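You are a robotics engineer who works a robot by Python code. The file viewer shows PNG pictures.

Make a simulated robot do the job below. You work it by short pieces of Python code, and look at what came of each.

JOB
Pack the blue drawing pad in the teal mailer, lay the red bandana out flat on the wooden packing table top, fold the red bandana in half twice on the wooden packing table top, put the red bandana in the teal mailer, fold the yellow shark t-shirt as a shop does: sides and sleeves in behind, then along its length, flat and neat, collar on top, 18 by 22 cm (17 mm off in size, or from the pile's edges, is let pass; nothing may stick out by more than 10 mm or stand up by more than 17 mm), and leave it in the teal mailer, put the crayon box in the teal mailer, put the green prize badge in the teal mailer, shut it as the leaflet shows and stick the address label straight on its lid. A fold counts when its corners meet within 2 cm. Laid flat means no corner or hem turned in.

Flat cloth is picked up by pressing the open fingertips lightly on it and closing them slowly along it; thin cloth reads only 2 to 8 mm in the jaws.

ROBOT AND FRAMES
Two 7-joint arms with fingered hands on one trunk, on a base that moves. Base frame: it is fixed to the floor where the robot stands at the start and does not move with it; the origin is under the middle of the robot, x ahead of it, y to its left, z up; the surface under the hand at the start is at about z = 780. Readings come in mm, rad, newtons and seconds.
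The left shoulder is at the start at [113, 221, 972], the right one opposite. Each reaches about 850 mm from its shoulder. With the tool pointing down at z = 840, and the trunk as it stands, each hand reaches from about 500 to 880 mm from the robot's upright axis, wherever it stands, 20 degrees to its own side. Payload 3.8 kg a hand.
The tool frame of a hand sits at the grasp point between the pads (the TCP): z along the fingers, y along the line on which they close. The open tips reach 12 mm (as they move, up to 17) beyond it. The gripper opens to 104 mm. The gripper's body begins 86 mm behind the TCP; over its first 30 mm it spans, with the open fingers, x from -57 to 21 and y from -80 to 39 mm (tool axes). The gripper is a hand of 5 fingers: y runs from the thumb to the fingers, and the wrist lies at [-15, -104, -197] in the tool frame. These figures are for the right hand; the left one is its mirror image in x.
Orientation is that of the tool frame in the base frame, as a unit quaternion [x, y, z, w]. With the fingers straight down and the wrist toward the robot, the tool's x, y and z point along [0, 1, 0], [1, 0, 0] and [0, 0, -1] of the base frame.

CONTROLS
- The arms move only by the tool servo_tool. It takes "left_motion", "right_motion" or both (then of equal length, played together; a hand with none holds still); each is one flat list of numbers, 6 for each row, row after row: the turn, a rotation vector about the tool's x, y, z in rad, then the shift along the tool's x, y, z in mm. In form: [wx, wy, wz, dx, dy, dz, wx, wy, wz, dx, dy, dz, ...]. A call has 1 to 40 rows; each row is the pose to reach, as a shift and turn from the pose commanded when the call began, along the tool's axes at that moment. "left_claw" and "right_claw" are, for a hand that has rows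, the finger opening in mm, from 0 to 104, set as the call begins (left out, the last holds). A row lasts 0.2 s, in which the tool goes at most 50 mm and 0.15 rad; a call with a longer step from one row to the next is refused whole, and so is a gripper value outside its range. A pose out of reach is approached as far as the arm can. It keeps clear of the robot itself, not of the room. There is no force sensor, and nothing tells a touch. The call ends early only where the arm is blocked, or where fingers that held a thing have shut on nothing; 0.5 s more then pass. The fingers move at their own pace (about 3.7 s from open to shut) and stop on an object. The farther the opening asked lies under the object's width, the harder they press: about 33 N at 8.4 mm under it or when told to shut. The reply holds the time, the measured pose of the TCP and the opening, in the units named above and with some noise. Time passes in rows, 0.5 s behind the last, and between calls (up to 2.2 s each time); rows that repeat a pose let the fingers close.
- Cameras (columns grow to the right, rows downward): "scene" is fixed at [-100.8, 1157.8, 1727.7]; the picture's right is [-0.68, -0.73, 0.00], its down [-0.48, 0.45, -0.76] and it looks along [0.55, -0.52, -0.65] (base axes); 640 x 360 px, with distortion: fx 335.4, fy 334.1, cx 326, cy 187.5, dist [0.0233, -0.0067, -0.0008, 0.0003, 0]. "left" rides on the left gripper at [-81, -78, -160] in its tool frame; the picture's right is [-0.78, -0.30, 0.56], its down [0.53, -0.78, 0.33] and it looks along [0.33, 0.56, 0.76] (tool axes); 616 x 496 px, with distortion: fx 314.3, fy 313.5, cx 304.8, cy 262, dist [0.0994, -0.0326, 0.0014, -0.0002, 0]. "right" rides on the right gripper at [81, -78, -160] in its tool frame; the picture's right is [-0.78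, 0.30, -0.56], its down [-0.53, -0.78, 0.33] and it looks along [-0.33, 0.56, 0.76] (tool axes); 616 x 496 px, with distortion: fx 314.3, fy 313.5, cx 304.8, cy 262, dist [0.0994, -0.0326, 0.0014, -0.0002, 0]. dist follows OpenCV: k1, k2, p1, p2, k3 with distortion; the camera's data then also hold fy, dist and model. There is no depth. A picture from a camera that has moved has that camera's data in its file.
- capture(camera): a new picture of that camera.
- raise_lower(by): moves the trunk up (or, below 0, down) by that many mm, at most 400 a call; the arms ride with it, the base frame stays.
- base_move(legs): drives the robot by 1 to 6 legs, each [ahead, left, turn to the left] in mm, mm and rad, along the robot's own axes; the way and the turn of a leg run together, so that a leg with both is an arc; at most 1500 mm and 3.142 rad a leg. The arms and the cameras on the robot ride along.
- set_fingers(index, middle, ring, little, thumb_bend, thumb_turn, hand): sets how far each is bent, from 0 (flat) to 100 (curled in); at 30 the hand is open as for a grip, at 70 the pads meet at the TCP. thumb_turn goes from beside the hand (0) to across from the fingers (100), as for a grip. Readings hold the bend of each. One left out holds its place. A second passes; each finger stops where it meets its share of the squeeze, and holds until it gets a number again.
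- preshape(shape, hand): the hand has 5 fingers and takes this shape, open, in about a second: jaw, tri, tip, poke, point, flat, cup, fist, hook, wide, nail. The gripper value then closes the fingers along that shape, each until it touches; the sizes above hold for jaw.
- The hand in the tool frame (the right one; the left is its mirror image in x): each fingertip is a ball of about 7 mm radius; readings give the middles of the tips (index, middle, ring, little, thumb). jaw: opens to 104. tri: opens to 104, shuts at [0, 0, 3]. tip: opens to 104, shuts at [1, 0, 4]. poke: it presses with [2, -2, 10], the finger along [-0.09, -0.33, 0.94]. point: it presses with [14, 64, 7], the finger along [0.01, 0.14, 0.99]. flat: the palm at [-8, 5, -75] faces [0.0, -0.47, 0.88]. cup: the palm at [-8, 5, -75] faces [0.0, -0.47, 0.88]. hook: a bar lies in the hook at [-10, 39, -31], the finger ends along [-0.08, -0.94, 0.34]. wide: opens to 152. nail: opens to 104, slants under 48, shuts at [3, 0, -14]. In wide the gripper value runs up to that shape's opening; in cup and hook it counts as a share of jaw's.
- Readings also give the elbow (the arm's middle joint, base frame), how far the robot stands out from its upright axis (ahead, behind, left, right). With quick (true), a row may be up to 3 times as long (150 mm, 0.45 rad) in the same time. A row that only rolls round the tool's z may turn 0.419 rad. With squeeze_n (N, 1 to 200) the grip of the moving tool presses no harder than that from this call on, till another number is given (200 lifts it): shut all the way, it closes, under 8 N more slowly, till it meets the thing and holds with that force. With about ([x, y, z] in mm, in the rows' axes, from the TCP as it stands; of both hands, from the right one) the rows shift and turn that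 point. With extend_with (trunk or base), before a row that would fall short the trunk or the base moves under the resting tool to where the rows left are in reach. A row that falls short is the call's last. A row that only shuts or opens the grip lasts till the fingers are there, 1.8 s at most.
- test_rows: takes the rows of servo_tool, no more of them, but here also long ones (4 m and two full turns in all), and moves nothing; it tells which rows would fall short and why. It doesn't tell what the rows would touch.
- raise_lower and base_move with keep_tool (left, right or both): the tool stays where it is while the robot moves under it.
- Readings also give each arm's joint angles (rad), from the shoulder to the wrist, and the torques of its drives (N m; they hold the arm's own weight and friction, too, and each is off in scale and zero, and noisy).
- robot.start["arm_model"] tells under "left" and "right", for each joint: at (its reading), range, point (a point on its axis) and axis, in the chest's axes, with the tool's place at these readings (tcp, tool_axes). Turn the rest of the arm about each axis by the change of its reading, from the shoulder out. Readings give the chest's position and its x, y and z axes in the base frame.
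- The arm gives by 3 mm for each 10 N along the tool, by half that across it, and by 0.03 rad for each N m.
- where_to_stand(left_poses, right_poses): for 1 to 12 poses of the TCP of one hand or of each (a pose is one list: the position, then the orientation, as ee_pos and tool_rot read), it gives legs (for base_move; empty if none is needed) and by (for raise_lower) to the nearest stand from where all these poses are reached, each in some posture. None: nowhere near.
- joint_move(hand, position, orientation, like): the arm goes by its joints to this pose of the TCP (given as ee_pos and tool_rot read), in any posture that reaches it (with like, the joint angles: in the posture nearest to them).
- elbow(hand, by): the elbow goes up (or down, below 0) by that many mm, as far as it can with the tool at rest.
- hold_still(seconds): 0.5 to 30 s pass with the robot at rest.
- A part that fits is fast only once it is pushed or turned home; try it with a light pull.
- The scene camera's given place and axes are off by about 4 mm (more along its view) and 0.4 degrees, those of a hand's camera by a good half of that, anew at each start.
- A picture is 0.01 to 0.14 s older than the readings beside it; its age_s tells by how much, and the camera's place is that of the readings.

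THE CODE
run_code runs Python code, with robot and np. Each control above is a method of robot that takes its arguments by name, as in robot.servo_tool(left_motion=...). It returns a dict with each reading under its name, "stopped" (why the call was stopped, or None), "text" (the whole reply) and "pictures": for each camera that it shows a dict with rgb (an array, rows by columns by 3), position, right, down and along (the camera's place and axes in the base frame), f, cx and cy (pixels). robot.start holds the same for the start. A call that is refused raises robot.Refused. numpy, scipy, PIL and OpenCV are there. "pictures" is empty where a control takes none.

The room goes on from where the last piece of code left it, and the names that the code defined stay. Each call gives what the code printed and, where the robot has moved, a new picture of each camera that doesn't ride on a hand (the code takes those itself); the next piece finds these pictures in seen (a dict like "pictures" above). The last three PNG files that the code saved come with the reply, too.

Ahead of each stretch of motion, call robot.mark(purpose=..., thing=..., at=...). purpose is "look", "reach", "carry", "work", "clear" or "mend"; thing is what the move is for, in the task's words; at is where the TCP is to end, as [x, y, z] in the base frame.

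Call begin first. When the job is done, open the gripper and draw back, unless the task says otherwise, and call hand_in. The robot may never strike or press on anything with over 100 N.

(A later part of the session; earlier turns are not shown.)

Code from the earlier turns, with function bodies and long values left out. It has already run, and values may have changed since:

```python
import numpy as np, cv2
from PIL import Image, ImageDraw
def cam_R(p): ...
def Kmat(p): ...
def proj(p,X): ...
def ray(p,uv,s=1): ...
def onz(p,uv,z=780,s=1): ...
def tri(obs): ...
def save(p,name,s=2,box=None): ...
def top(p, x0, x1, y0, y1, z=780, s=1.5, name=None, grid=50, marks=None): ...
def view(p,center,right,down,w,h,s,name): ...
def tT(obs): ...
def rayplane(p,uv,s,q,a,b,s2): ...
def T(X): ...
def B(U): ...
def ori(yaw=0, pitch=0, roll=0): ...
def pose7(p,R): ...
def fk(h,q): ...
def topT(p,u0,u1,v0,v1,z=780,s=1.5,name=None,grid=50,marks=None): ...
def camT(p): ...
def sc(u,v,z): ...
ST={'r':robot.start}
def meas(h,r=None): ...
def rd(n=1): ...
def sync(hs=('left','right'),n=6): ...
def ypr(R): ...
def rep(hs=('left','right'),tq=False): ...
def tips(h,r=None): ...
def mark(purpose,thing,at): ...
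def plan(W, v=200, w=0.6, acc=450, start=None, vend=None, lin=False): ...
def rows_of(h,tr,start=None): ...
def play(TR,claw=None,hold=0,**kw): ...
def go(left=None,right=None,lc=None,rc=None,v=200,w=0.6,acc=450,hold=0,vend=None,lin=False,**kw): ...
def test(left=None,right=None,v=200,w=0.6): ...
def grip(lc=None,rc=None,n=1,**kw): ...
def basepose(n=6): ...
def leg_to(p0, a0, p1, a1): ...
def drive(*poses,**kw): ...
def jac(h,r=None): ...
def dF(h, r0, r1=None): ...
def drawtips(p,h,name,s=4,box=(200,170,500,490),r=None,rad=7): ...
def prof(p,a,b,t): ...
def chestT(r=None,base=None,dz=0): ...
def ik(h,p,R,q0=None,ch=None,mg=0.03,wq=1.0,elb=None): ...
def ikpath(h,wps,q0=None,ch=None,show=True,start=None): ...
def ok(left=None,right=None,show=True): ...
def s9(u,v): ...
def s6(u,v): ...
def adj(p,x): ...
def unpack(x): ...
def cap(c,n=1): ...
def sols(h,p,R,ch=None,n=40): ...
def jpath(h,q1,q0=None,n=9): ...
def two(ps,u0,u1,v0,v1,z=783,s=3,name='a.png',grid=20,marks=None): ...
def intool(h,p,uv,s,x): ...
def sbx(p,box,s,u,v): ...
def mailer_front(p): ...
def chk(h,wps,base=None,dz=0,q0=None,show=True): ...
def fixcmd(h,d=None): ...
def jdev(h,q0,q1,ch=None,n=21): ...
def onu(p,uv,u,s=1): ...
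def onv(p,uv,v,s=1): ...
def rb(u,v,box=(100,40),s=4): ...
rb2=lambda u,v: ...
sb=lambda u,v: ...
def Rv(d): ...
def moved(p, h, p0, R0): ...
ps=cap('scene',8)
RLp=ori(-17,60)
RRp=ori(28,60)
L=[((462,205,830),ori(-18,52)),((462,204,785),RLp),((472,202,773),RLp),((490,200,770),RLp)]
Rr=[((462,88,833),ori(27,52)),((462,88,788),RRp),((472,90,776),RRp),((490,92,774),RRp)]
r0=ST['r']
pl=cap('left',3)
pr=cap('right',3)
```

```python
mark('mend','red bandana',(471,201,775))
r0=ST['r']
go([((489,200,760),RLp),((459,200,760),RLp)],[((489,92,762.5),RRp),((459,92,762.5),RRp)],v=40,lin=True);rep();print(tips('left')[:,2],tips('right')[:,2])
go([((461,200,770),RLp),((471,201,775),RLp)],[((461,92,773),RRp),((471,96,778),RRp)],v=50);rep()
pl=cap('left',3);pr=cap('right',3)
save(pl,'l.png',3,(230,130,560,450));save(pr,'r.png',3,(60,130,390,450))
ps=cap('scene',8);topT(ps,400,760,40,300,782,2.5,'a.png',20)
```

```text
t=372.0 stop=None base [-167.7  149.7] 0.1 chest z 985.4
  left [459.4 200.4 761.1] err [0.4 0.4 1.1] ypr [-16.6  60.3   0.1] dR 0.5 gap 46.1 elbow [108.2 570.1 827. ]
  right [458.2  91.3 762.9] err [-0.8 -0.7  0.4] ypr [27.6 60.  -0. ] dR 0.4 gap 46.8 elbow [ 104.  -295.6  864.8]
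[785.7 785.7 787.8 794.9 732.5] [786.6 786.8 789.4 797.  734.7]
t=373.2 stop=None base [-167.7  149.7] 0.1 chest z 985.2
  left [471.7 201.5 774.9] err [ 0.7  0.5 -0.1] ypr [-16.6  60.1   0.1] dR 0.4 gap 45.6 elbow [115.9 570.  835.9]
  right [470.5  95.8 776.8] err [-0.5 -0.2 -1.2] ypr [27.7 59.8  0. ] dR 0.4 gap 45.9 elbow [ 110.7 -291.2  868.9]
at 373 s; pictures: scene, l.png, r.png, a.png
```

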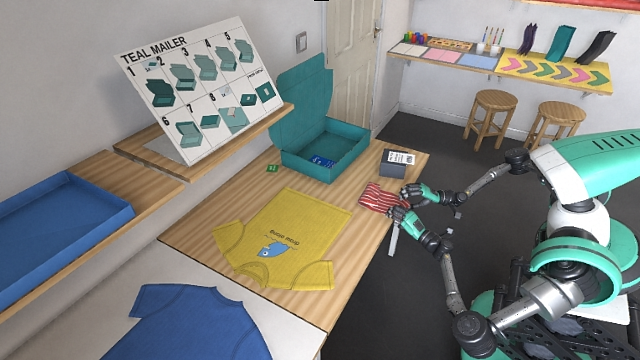

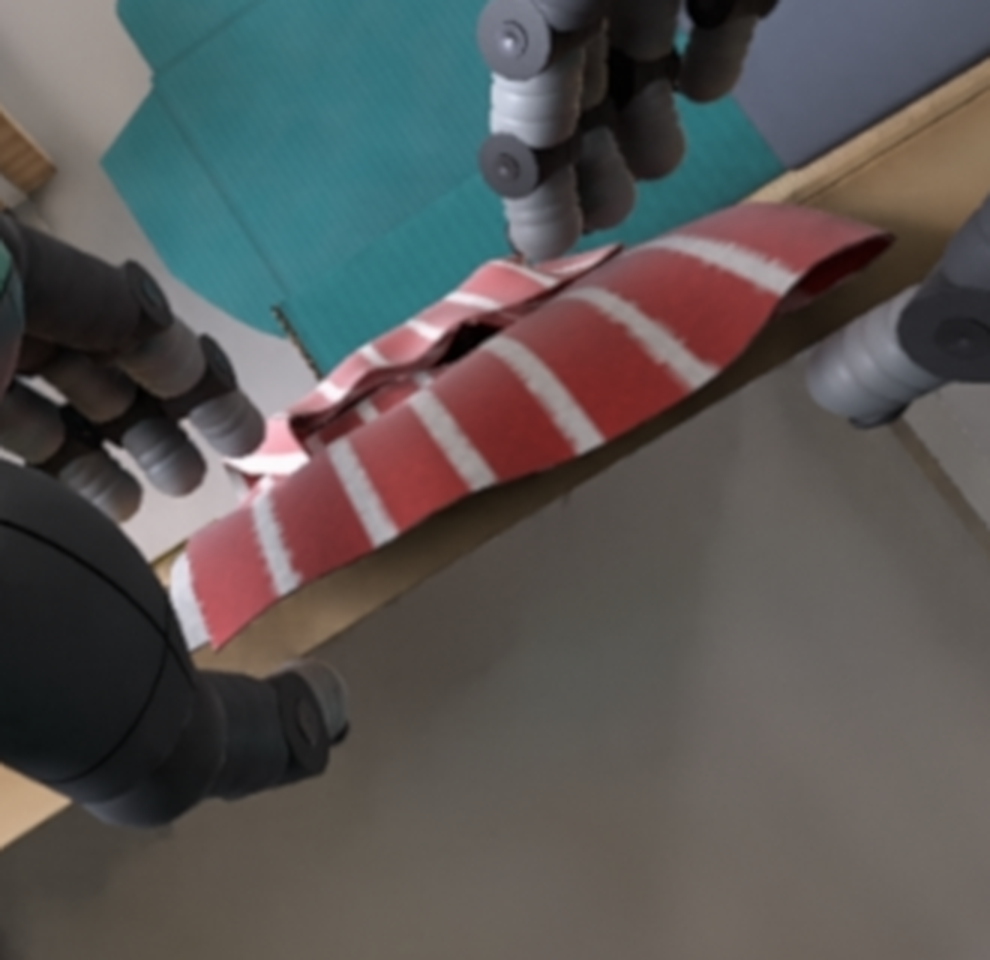

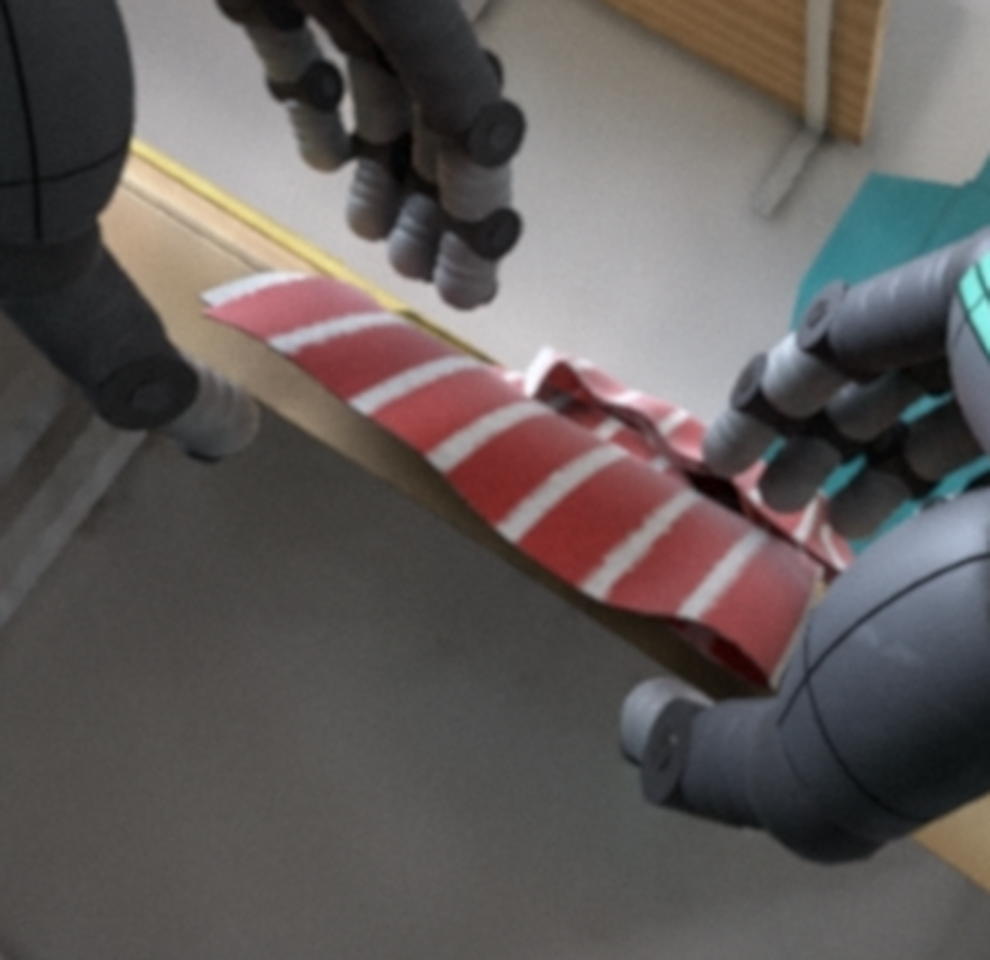

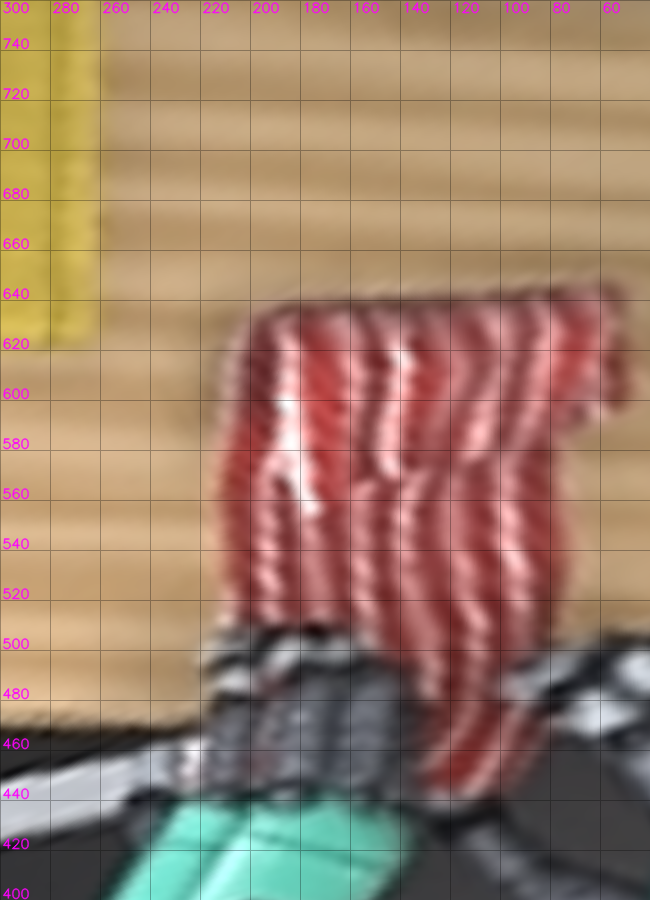

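```python
mark('work','red bandana',(462,201,788))
go([((462,201,787),RLp)],[((463,94,790),RRp)],lc=0,rc=0,v=11,squeeze_n=15,hold=2);rep()
pl=cap('left',3);pr=cap('right',3)
save(pl,'l.png',3,(230,130,560,450));save(pr,'r.png',3,(60,130,390,450))
```

```text
t=375.5 stop=None base [-167.7  149.7] 0.1 chest z 985.3
  left [462.7 201.8 787.7] err [0.7 0.8 0.7] ypr [-16.6  60.2   0. ] dR 0.4 gap 0.0 elbow [112.9 574.9 840.1]
  right [462.1  93.5 789.7] err [-0.9 -0.5 -0.3] ypr [27.7 59.9 -0. ] dR 0.3 gap 0.0 elbow [ 105.5 -297.3  874. ]
at 376 s; pictures: scene, l.png, r.png
```

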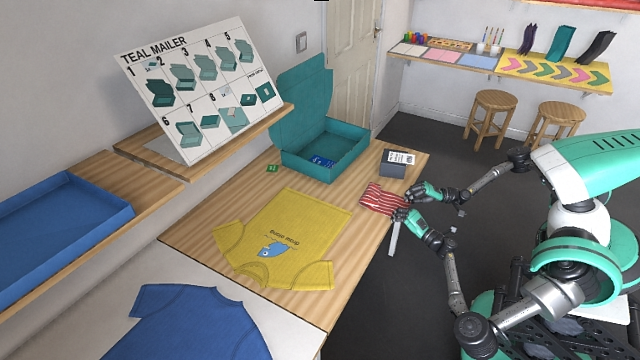

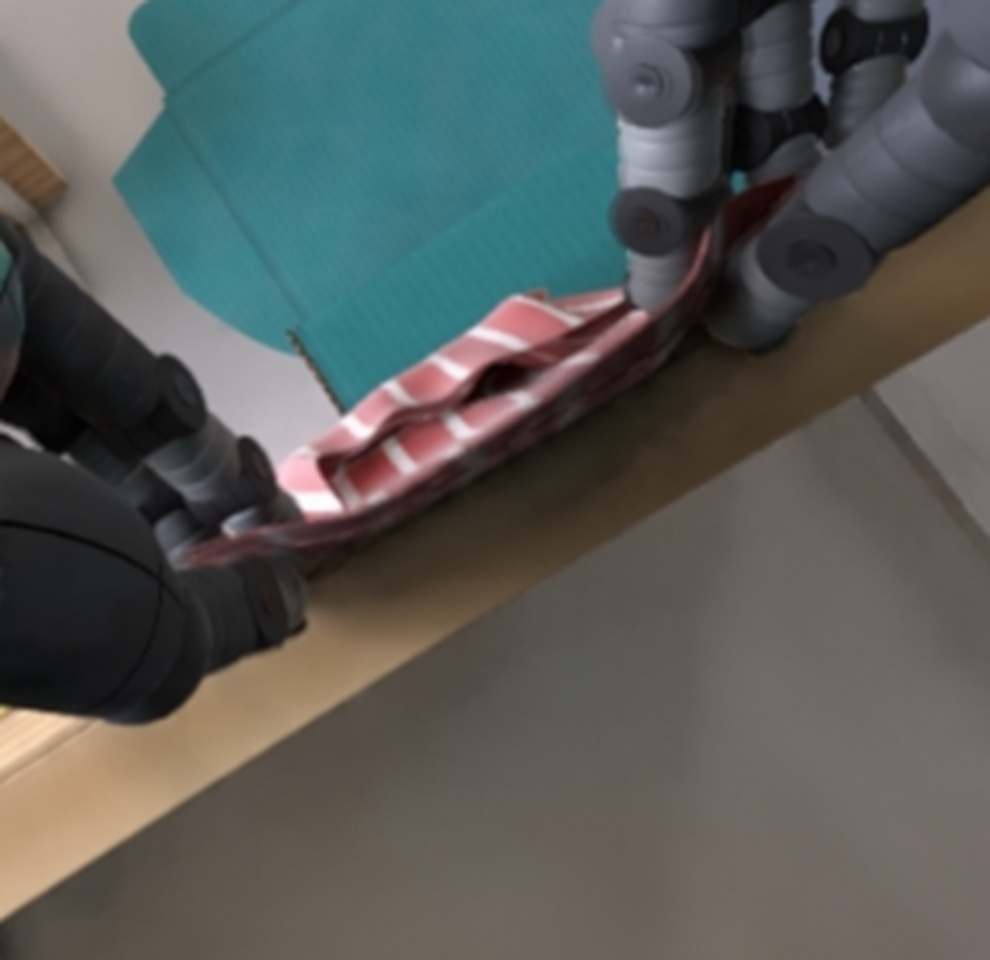

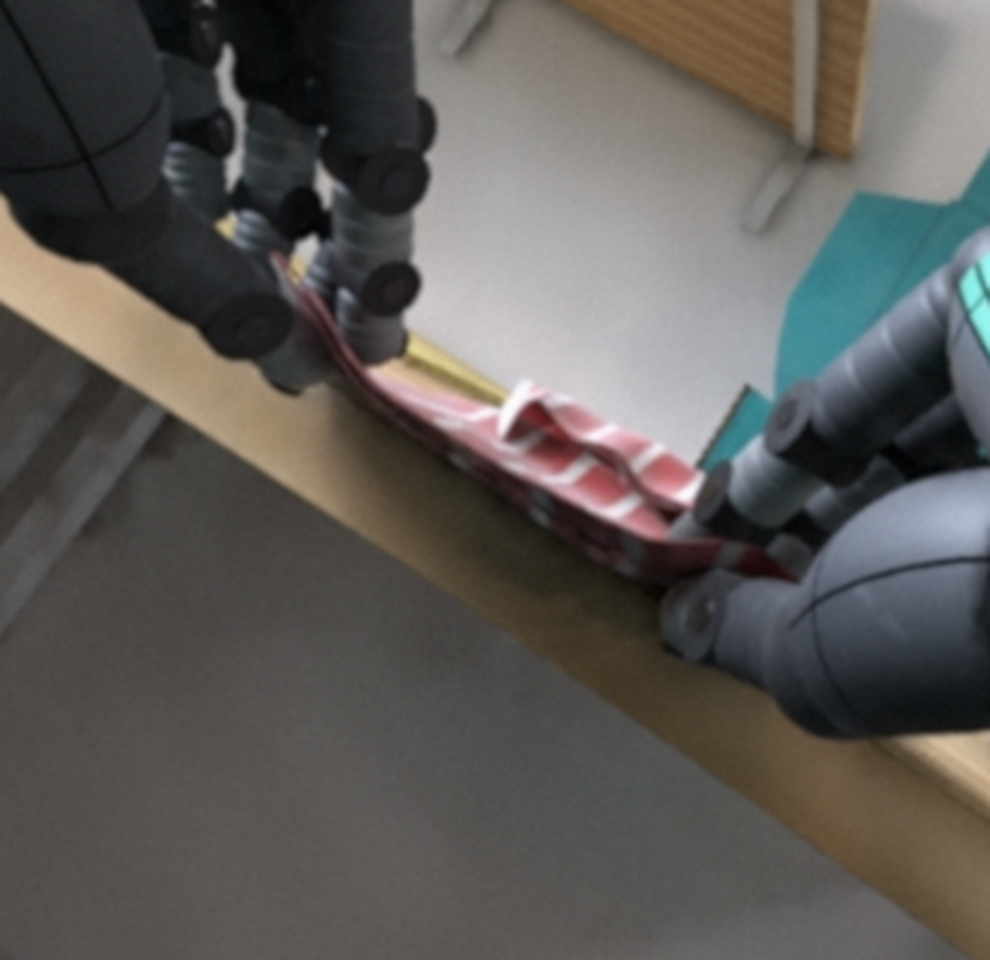

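```python
def camd(pL,RL,pR,RR): return np.linalg.norm((np.array(pL)+RL@[-81,-78,-160])-(np.array(pR)+RR@[81,-78,-160]))
def pair(seq,vL=201.5,vR=93.5,RL=None,RR=None,dzR=3):
    RL=RLp if RL is None else RL;RR=RRp if RR is None else RR
    return [((u,vL,z),Rv(a)@RL) for u,z,a in seq],[((u,vR,z+dzR),Rv(a)@RR) for u,z,a in seq]
L,Rr=pair([(475,830,5),(540,950,25),(635,1068,42)])
print(camd(L[-1][0],L[-1][1],Rr[-1][0],Rr[-1][1]),ypr(L[-1][1]),ypr(Rr[-1][1]))
print(ok(L,Rr));a=chk('left',L);b=chk('right',Rr)
L2,R2=pair([(475,830,5),(540,950,25),(635,1068,42),(600,1010,42),(430,890,35),(500,880,55),(585,815,80)])
for bs in (-168,-120,-70):
    print(bs);chk('left',L2,base=(bs,150,0));chk('right',R2,base=(bs,150,0))
```

```text
94.38155167959326 [-12.8  19.3 -11.3] [21.6 21.5 18.3]
True
left None [0.0, 0.0, 0.0] [2.15, 0.18, -0.98, 0.76, 1.06, -1.16, 0.4] [ 228.8  400.6 1045.4]
right None [0.0, 0.0, 0.0] [2.2, 0.28, -1.18, 0.72, 1.51, -1.01, 0.25] [ 223.2 -124.5 1055.3]
-168
left (-168, 150, 0) [0.0, 0.0, 0.0, 0.0, 0.0, 0.0, 0.1] [1.9, 0.03, -0.92, 0.41, 1.14, -1.4, 0.3] [239.6 355.8 974.5]
right (-168, 150, 0) [0.0, 0.0, 0.0, 0.0, 0.0, 0.0, 0.0] [1.88, 0.15, -1.06, 0.48, 1.49, -1.32, 0.25] [239.5 -88.2 966. ]
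-120
left (-120, 150, 0) [0.0, 0.0, 0.0, 0.0, 0.0, 0.0, 0.0] [1.75, 0.29, -0.99, 1.01, 1.2, -1.48, 0.59] [278.9 432.6 931.5]
right (-120, 150, 0) [0.0, 0.0, 0.0, 0.0, 0.0, 0.0, 0.0] [1.8, 0.43, -1.16, 1.03, 1.54, -1.29, 0.52] [ 270.3 -166.8  941.6]
-70
left (-70, 150, 0) [0.0, 0.0, 0.0, 0.0, 17.7, 0.0, 0.0] [1.82, 0.51, -1.23, 1.34, 1.4, -1.4, 0.79] [312.5 489.1 948. ]
right (-70, 150, 0) [0.0, 0.0, 0.0, 0.0, 16.8, 0.0, 0.0] [1.69, 0.57, -1.07, 1.37, 1.46, -1.33, 0.69] [ 299.7 -206.   918.8]
at 376 s; pictures: scene
```

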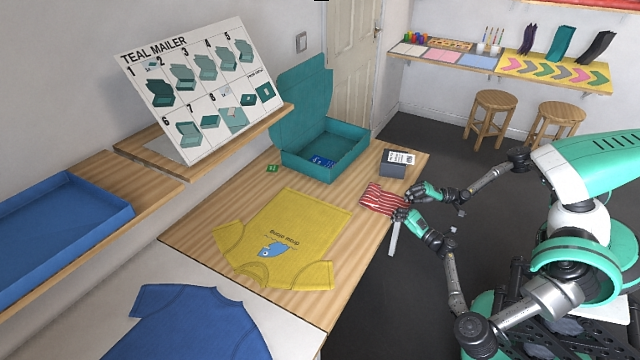

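```python
mark('work','red bandana',(635,201,1068))
go(L,Rr,v=190,w=0.6,hold=2);rep()
pl=cap('left',3);pr=cap('right',3);ps=cap('scene',4)
save(pl,'l.png',1.6);save(pr,'r.png',1.6);save(ps,'s.png',6,(320,100,440,230))
```

```text
t=378.8 stop=None base [-167.8  149.7] 0.1 chest z 984.3
  left [ 635.5  203.2 1068.3] err [0.5 1.7 0.3] ypr [-12.6  19.4 -11. ] dR 0.4 gap 0.0 elbow [ 224.   409.2 1058.1]
  right [ 634.6   93.8 1069.7] err [-0.4  0.3 -1.3] ypr [21.5 21.1 18.4] dR 0.4 gap 0.0 elbow [ 211.8 -129.4 1082.9]
at 381 s; pictures: scene, l.png, r.png, s.png
```

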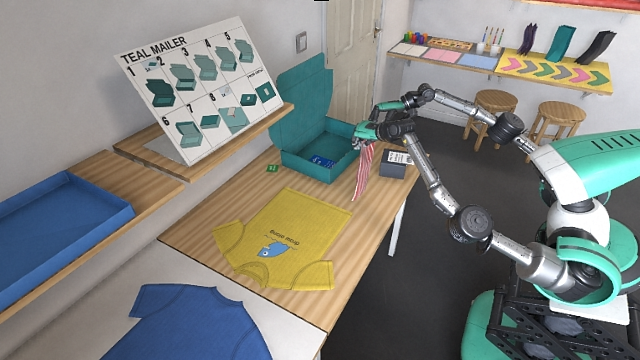

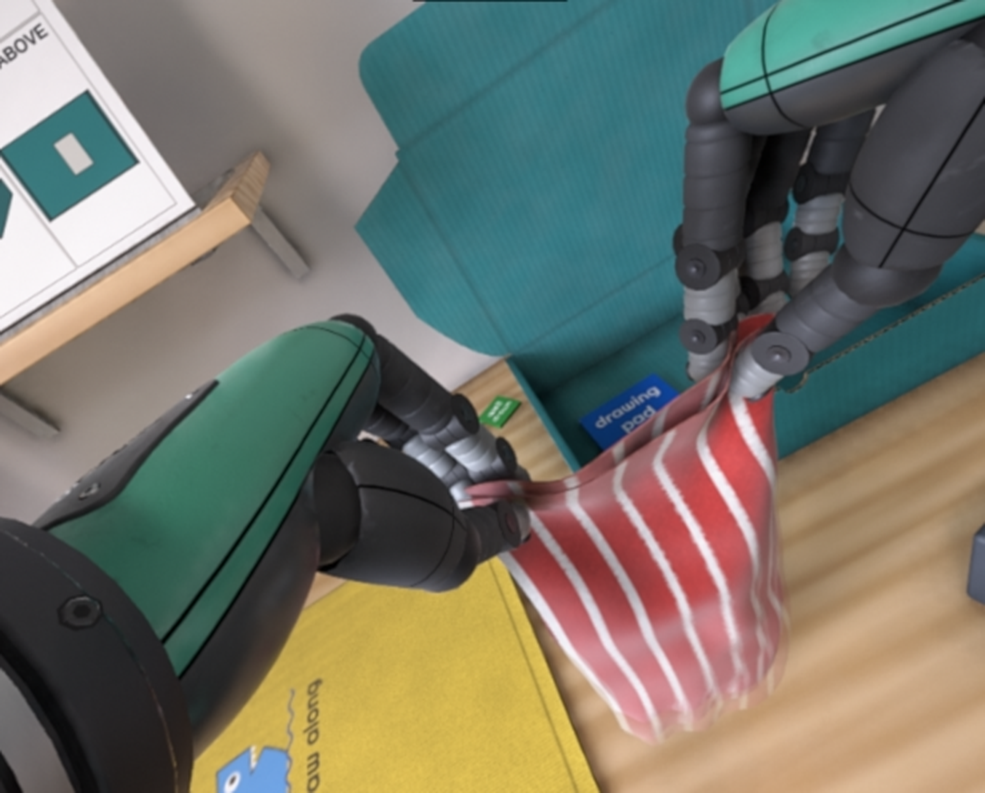

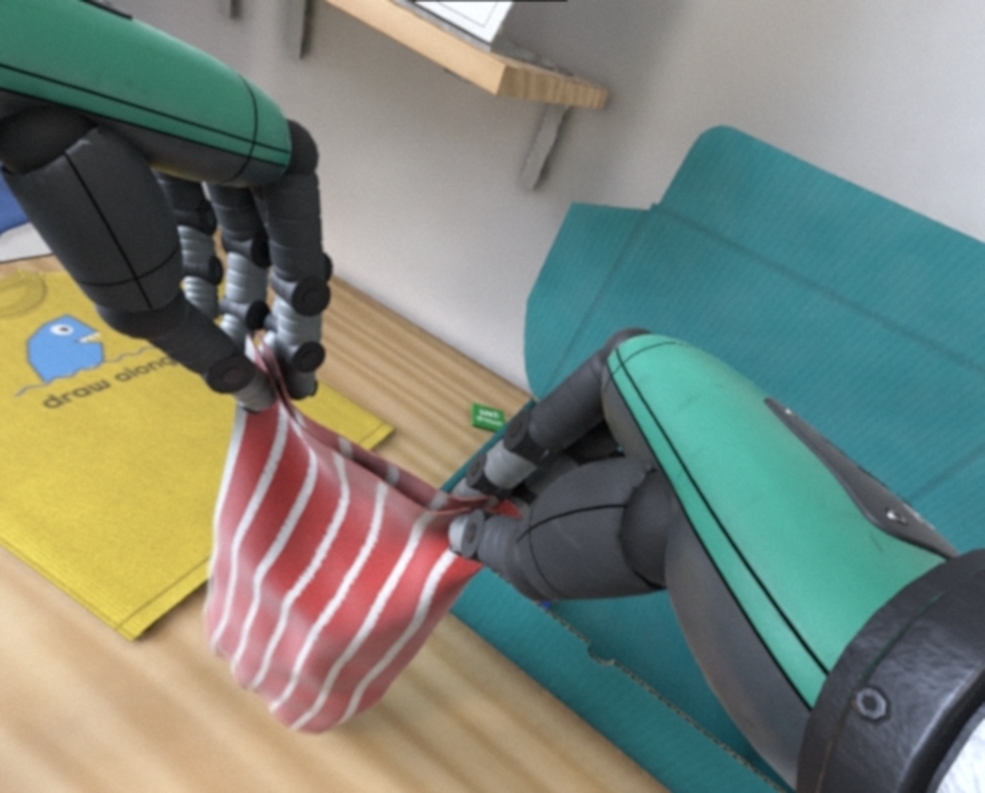

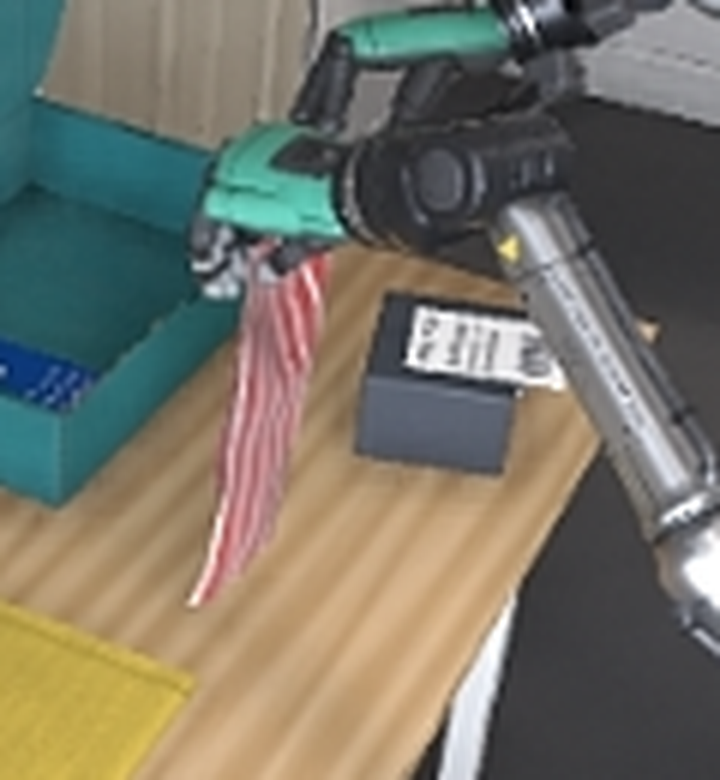

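```python
mark('work','red bandana',(455,201,895))
L,Rr=pair([(620,1030,42),(555,962,38),(455,895,30)])
assert ok(L,Rr)
go(L,Rr,v=130,w=0.5);rep()
pl=cap('left',3);pr=cap('right',3);ps=cap('scene',8)
save(pl,'l.png',1.6);save(pr,'r.png',1.6);topT(ps,400,760,40,300,782,2.5,'a.png',20)
```

```text
t=383.8 stop=None base [-167.7  149.7] 0.1 chest z 985.3
  left [455.4 201.8 894.4] err [ 0.4  0.3 -0.6] ypr [-14.5  30.9  -8.4] dR 0.4 gap 0.0 elbow [153.4 579.  948.9]
  right [454.4  93.4 898.2] err [-0.6 -0.1  0.2] ypr [24.4 32.9 13.6] dR 0.3 gap 0.0 elbow [ 118.6 -302.5 1024.8]
at 384 s; pictures: scene, l.png, r.png, a.png
```

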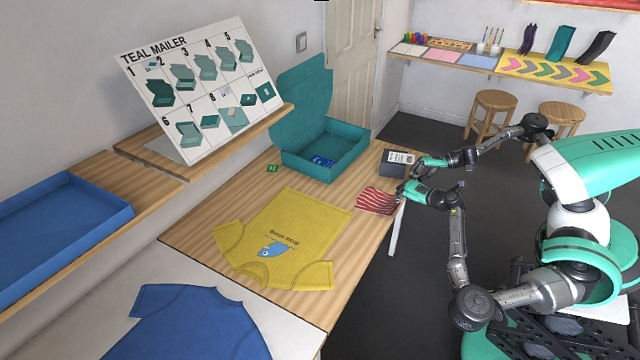

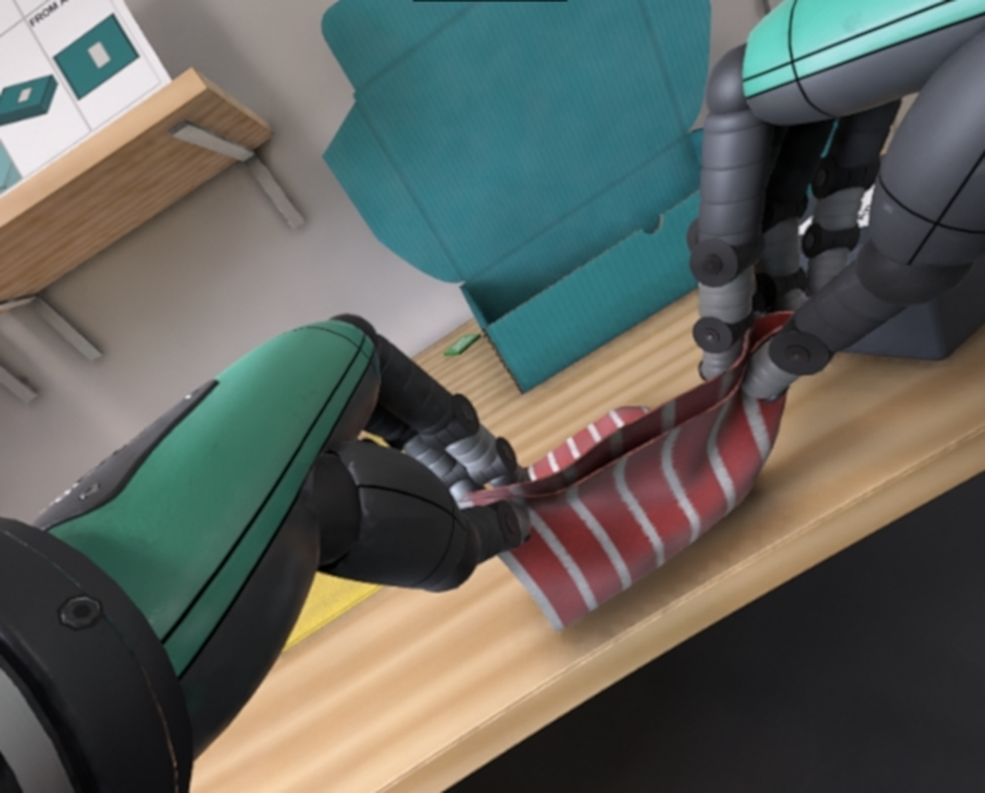

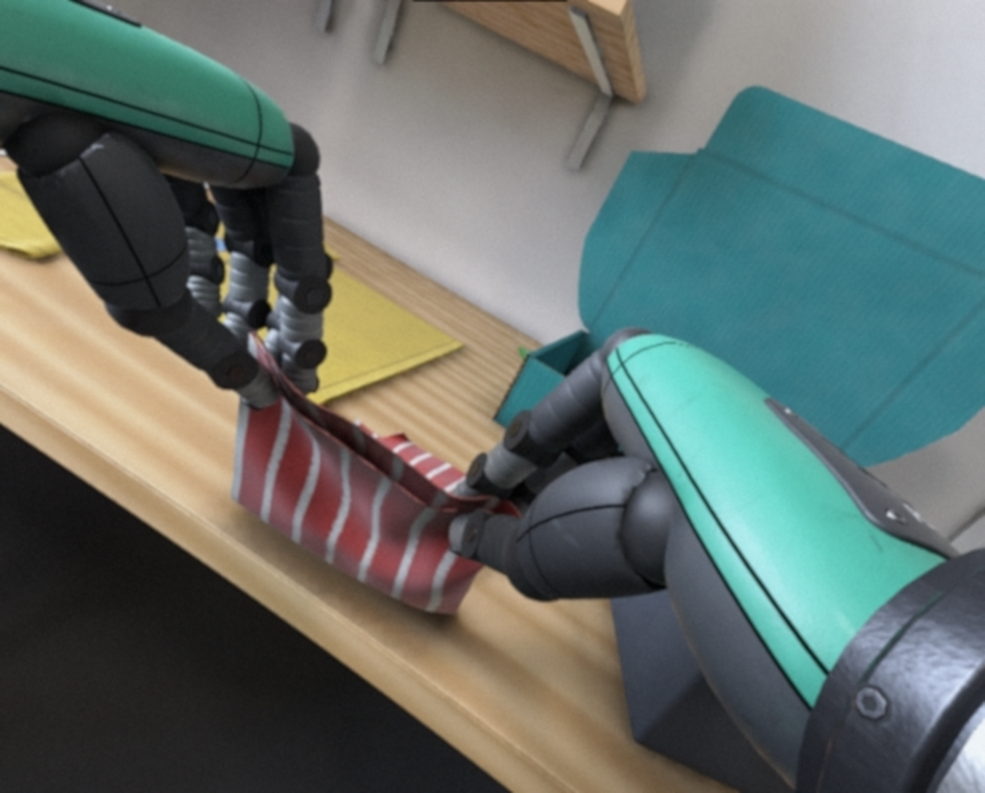

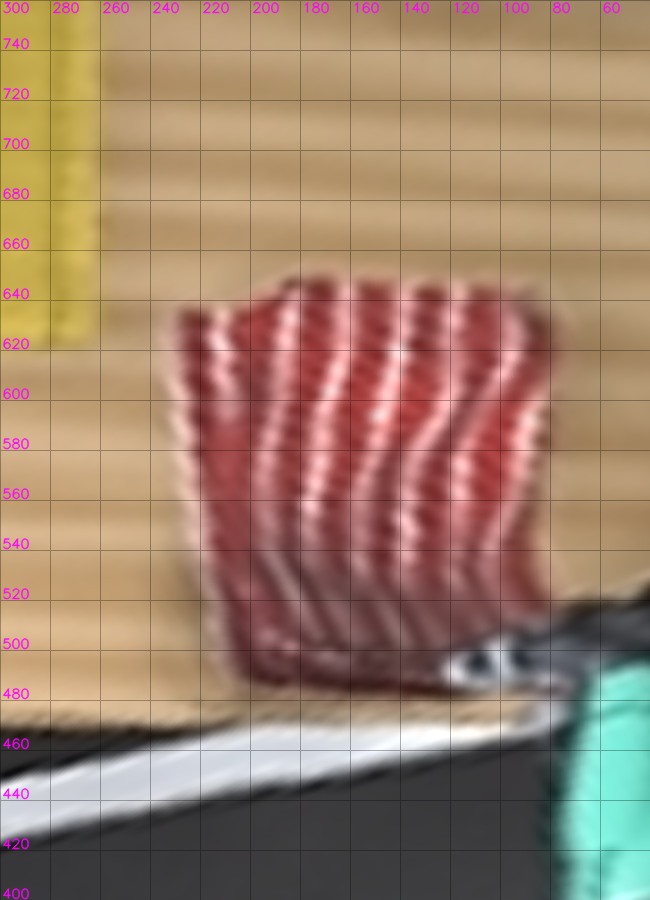

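```python
mark('work','red bandana',(540,205,880))
L,Rr=pair([(495,893,42),(540,880,58)],vL=205,vR=97)
assert ok(L,Rr)
go(L,Rr,v=110,w=0.5);rep()
pl=cap('left',3);pr=cap('right',3);ps=cap('scene',8)
save(pl,'l.png',1.6);save(pr,'r.png',1.6);topT(ps,400,760,40,300,782,2.5,'a.png',20)
```

```text
t=385.8 stop=None base [-167.7  149.7] 0.1 chest z 986.0
  left [539.8 205.4 880.8] err [-0.2  0.4  0.8] ypr [ -9.3   3.5 -14.4] dR 0.4 gap 0.0 elbow [207.6 505.7 971. ]
  right [539.5  96.9 882.2] err [-0.5 -0.1 -0.8] ypr [15.7  5.1 23.3] dR 0.2 gap 0.0 elbow [ 186.3 -222.3 1050. ]
at 386 s; pictures: scene, l.png, r.png, a.png
```

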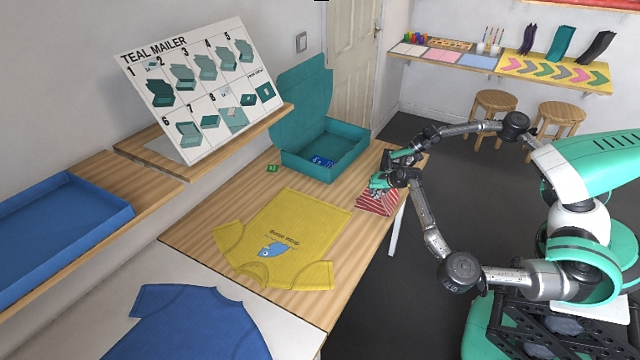

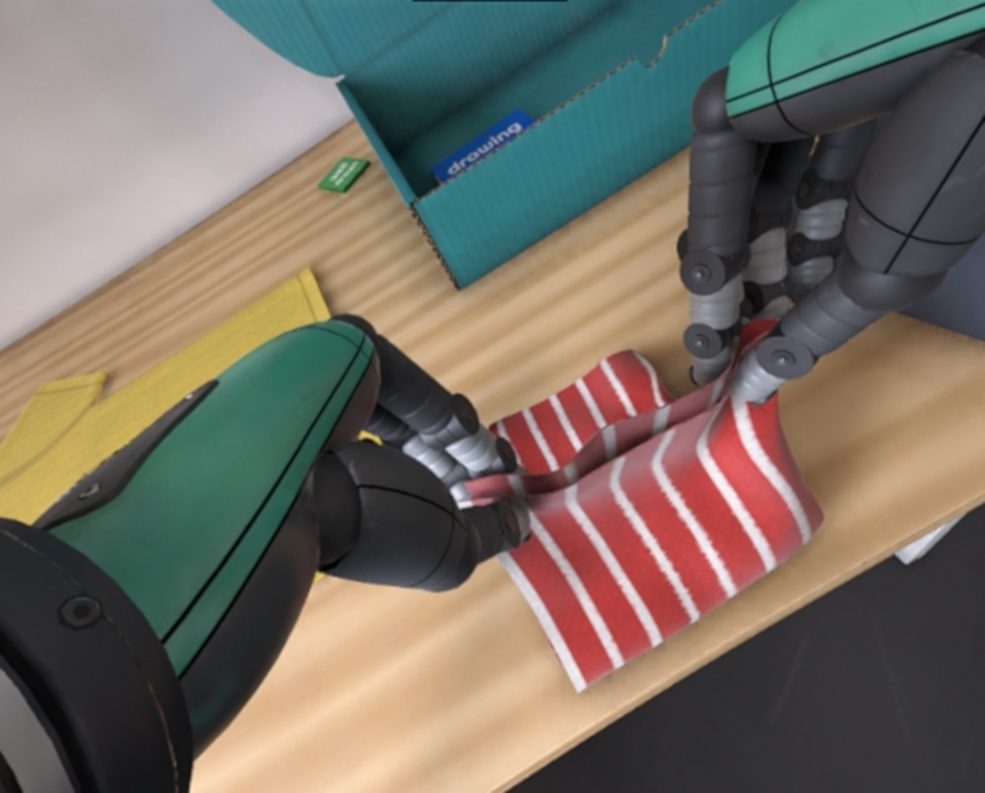

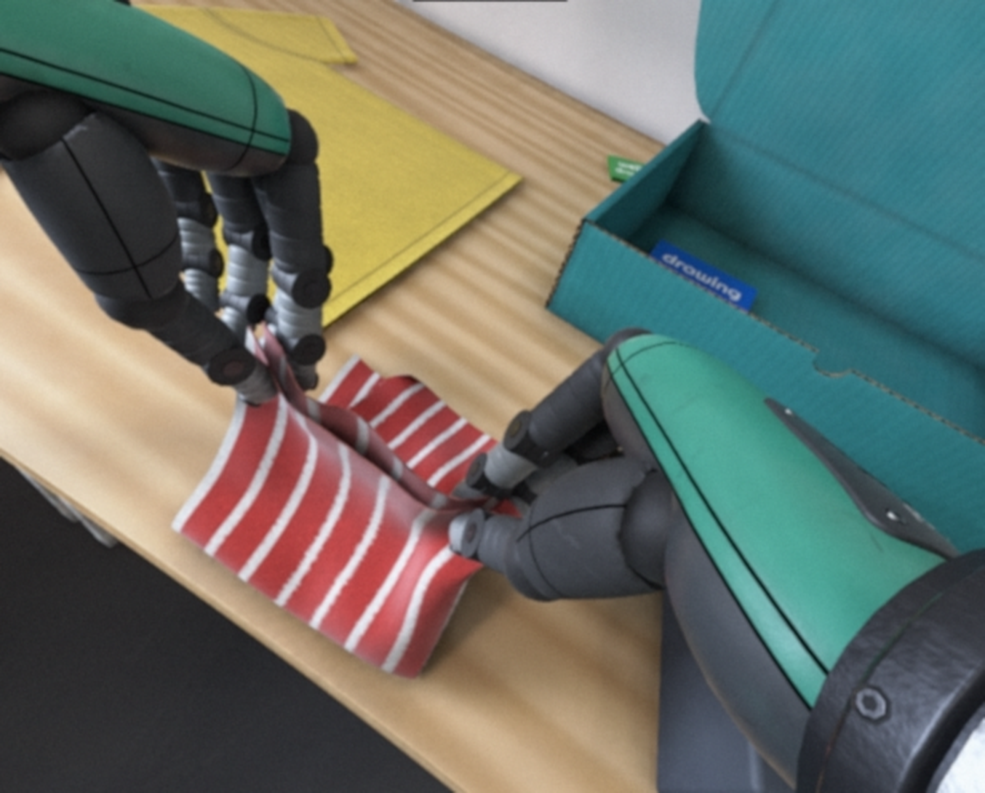

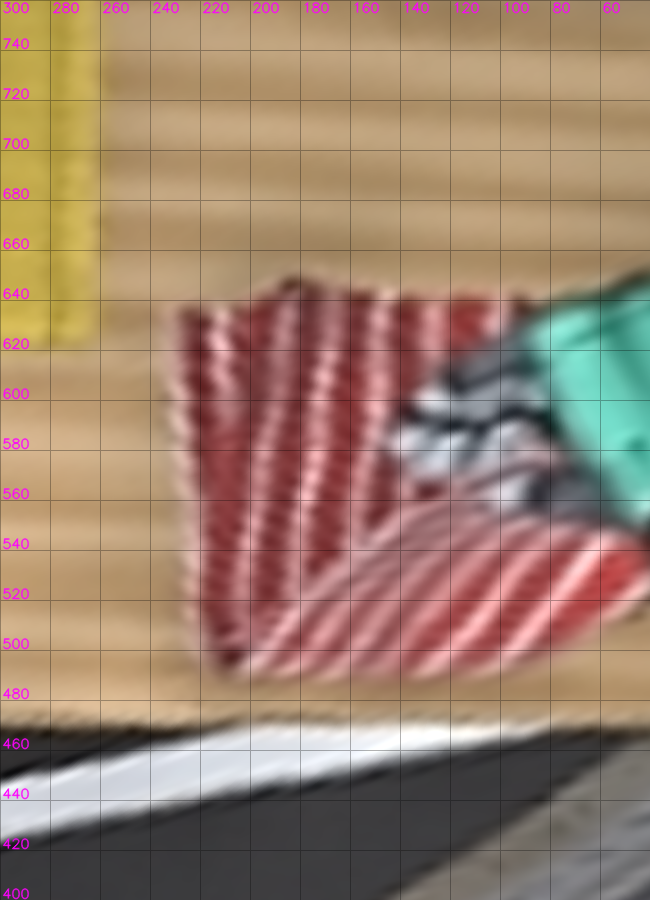

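```python
pl=cap('left',6);pr=cap('right',6)
save(pr,'r.png',8,(190,210,320,320));save(pl,'l.png',8,(290,205,430,315))
two([pl,pr],540,680,60,260,782,3,'a.png',20,None)
from IPython.display import display if False else None
```

```text
Traceback (most recent call last):
  File "code167", line 4
    from IPython.display import display if False else None
                                        ^^
SyntaxError: invalid syntax
at 386 s; pictures: none, as the robot has not moved
```

```python
pl=cap('left',6);pr=cap('right',6)
def two(ps_,u0,u1,v0,v1,z=782,s=2,name='a.png',grid=20,marks=None):
    ims=[]
    for p in ps_:
        topT(p,u0,u1,v0,v1,z,s,'/tmp/t_.png',grid,marks);ims.append(np.array(Image.open('/tmp/t_.png')))
    Image.fromarray(np.hstack(ims)).save(name)
two([pl,pr],540,680,60,260,782,3,'a.png',20,None)
save(pr,'r.png',8,(190,210,320,320));save(pl,'l.png',8,(290,205,430,315))
```

```text
at 386 s; pictures: a.png, r.png, l.png
```

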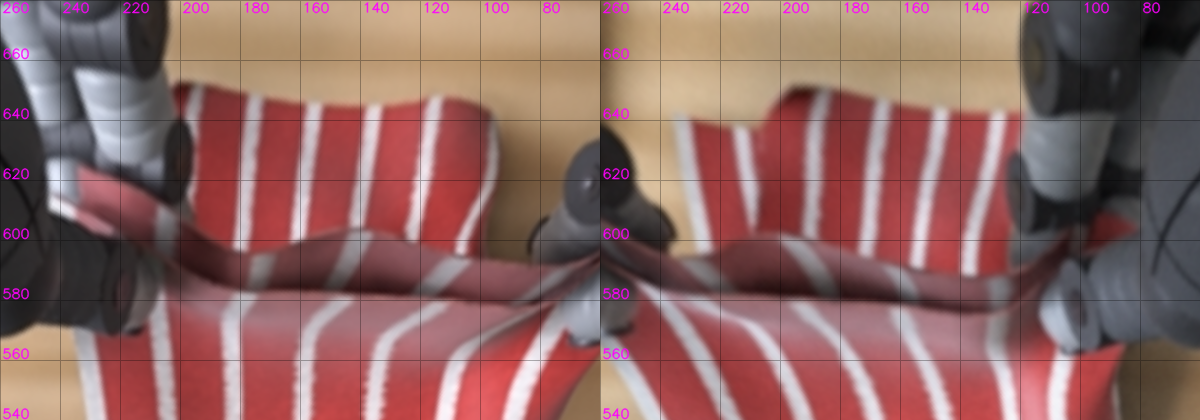

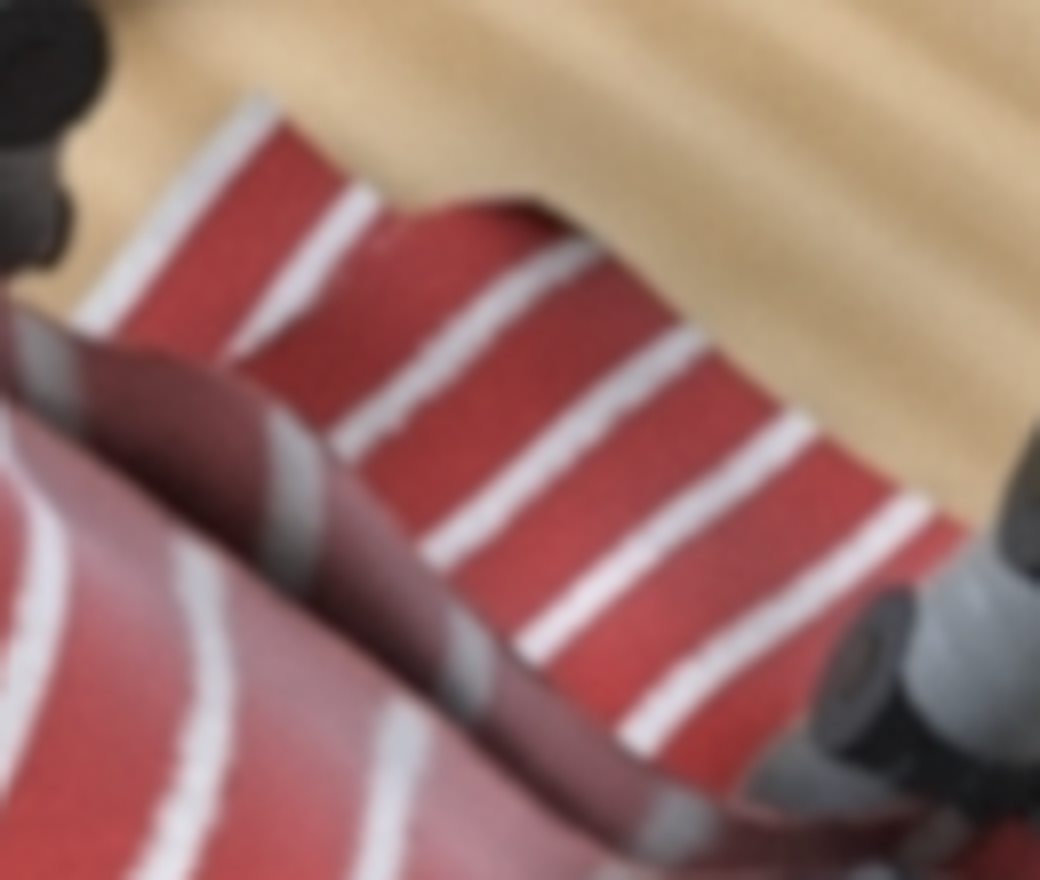

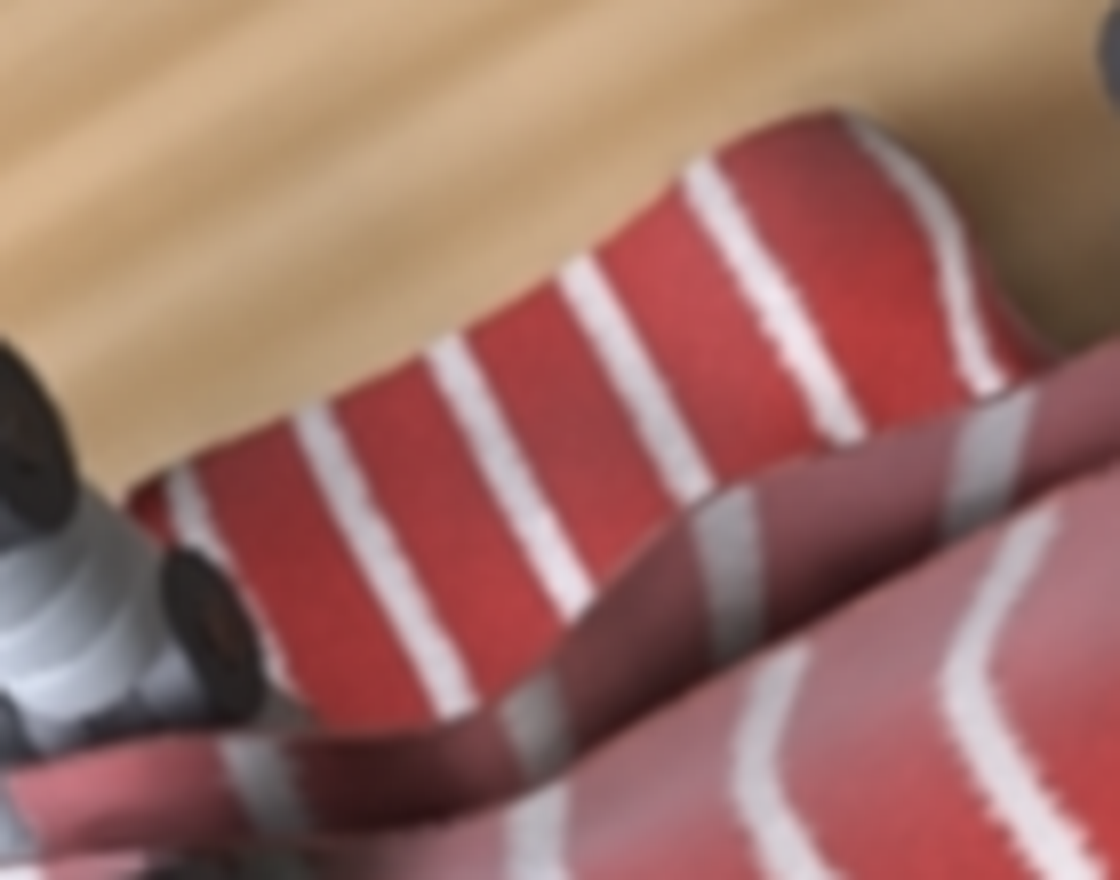

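```python
RRs=Rv(62)@RRp;RLs=Rv(62)@RLp
off=np.array(ST['r']['right_fingertips'])@RRs.T;print(off); print(np.array(ST['r']['left_fingertips'])@RLs.T)
def rp(u,v,z): return np.array([u,v,z])-off[1]
Rr=[((580,93,858),RRs),(rp(616,80,816),RRs),(rp(616,85,809),RRs),(rp(616,99,803),RRs),(rp(616,111,794.5),RRs)]
L=[((p[0],p[1]+106,max(p[2],812)),RLs) for p,R in Rr]
print([p for p,R in Rr],ok(L,Rr))
```

```text
[[  3.    7.5  -2.6]
 [  5.   -8.4  -9.1]
 [  5.9 -24.2 -11.6]
 [ 12.2 -42.9  -6.6]
 [ -7.6  -0.1  -4.8]]
[[ 3.5 -8.7 -3.2]
 [ 6.   8.4 -6.4]
 [ 3.9 25.7 -6.9]
 [ 9.6 43.6  0.5]
 [-8.5 -0.1 -2.5]]
[(580, 93, 858), array([611. ,  88.4, 825.1]), array([611. ,  93.4, 818.1]), array([611. , 107.4, 812.1]), array([611. , 119.4, 803.6])] True
at 386 s; pictures: scene
```

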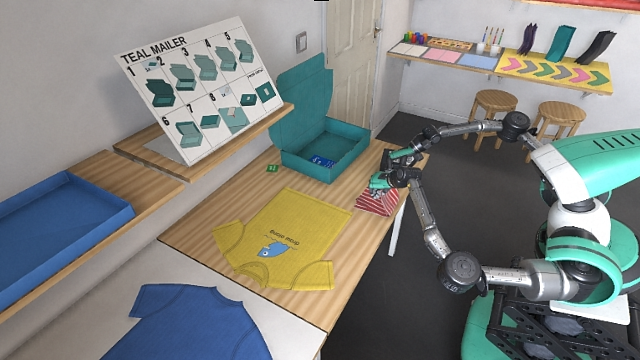

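```python
mark('work','red bandana',(607,88,825))
Rr=[((577,92,858),RRs),((607,88,825),RRs)];L=[((577,199,855),RLs),((607,194,823),RLs)]
go(L,Rr,v=90,w=0.5);rep()
pl=cap('left',4);pr=cap('right',4);ps=cap('scene',8)
save(pl,'l.png',3,(230,130,560,450));save(pr,'r.png',3,(60,130,390,450));topT(ps,400,760,40,300,782,2.5,'a.png',20)
```

```text
t=387.6 stop=None base [-167.7  149.7] 0.1 chest z 985.3
  left [608.3 195.2 823.2] err [1.3 1.2 0.2] ypr [ -8.3  -0.6 -14.7] dR 0.4 gap 0.0 elbow [233.1 433.8 961. ]
  right [606.7  88.5 824.2] err [-0.3  0.5 -0.8] ypr [14.1  1.1 24.5] dR 0.1 gap 0.0 elbow [ 223.9 -163.6 1003.8]
at 388 s; pictures: scene, l.png, r.png, a.png
```

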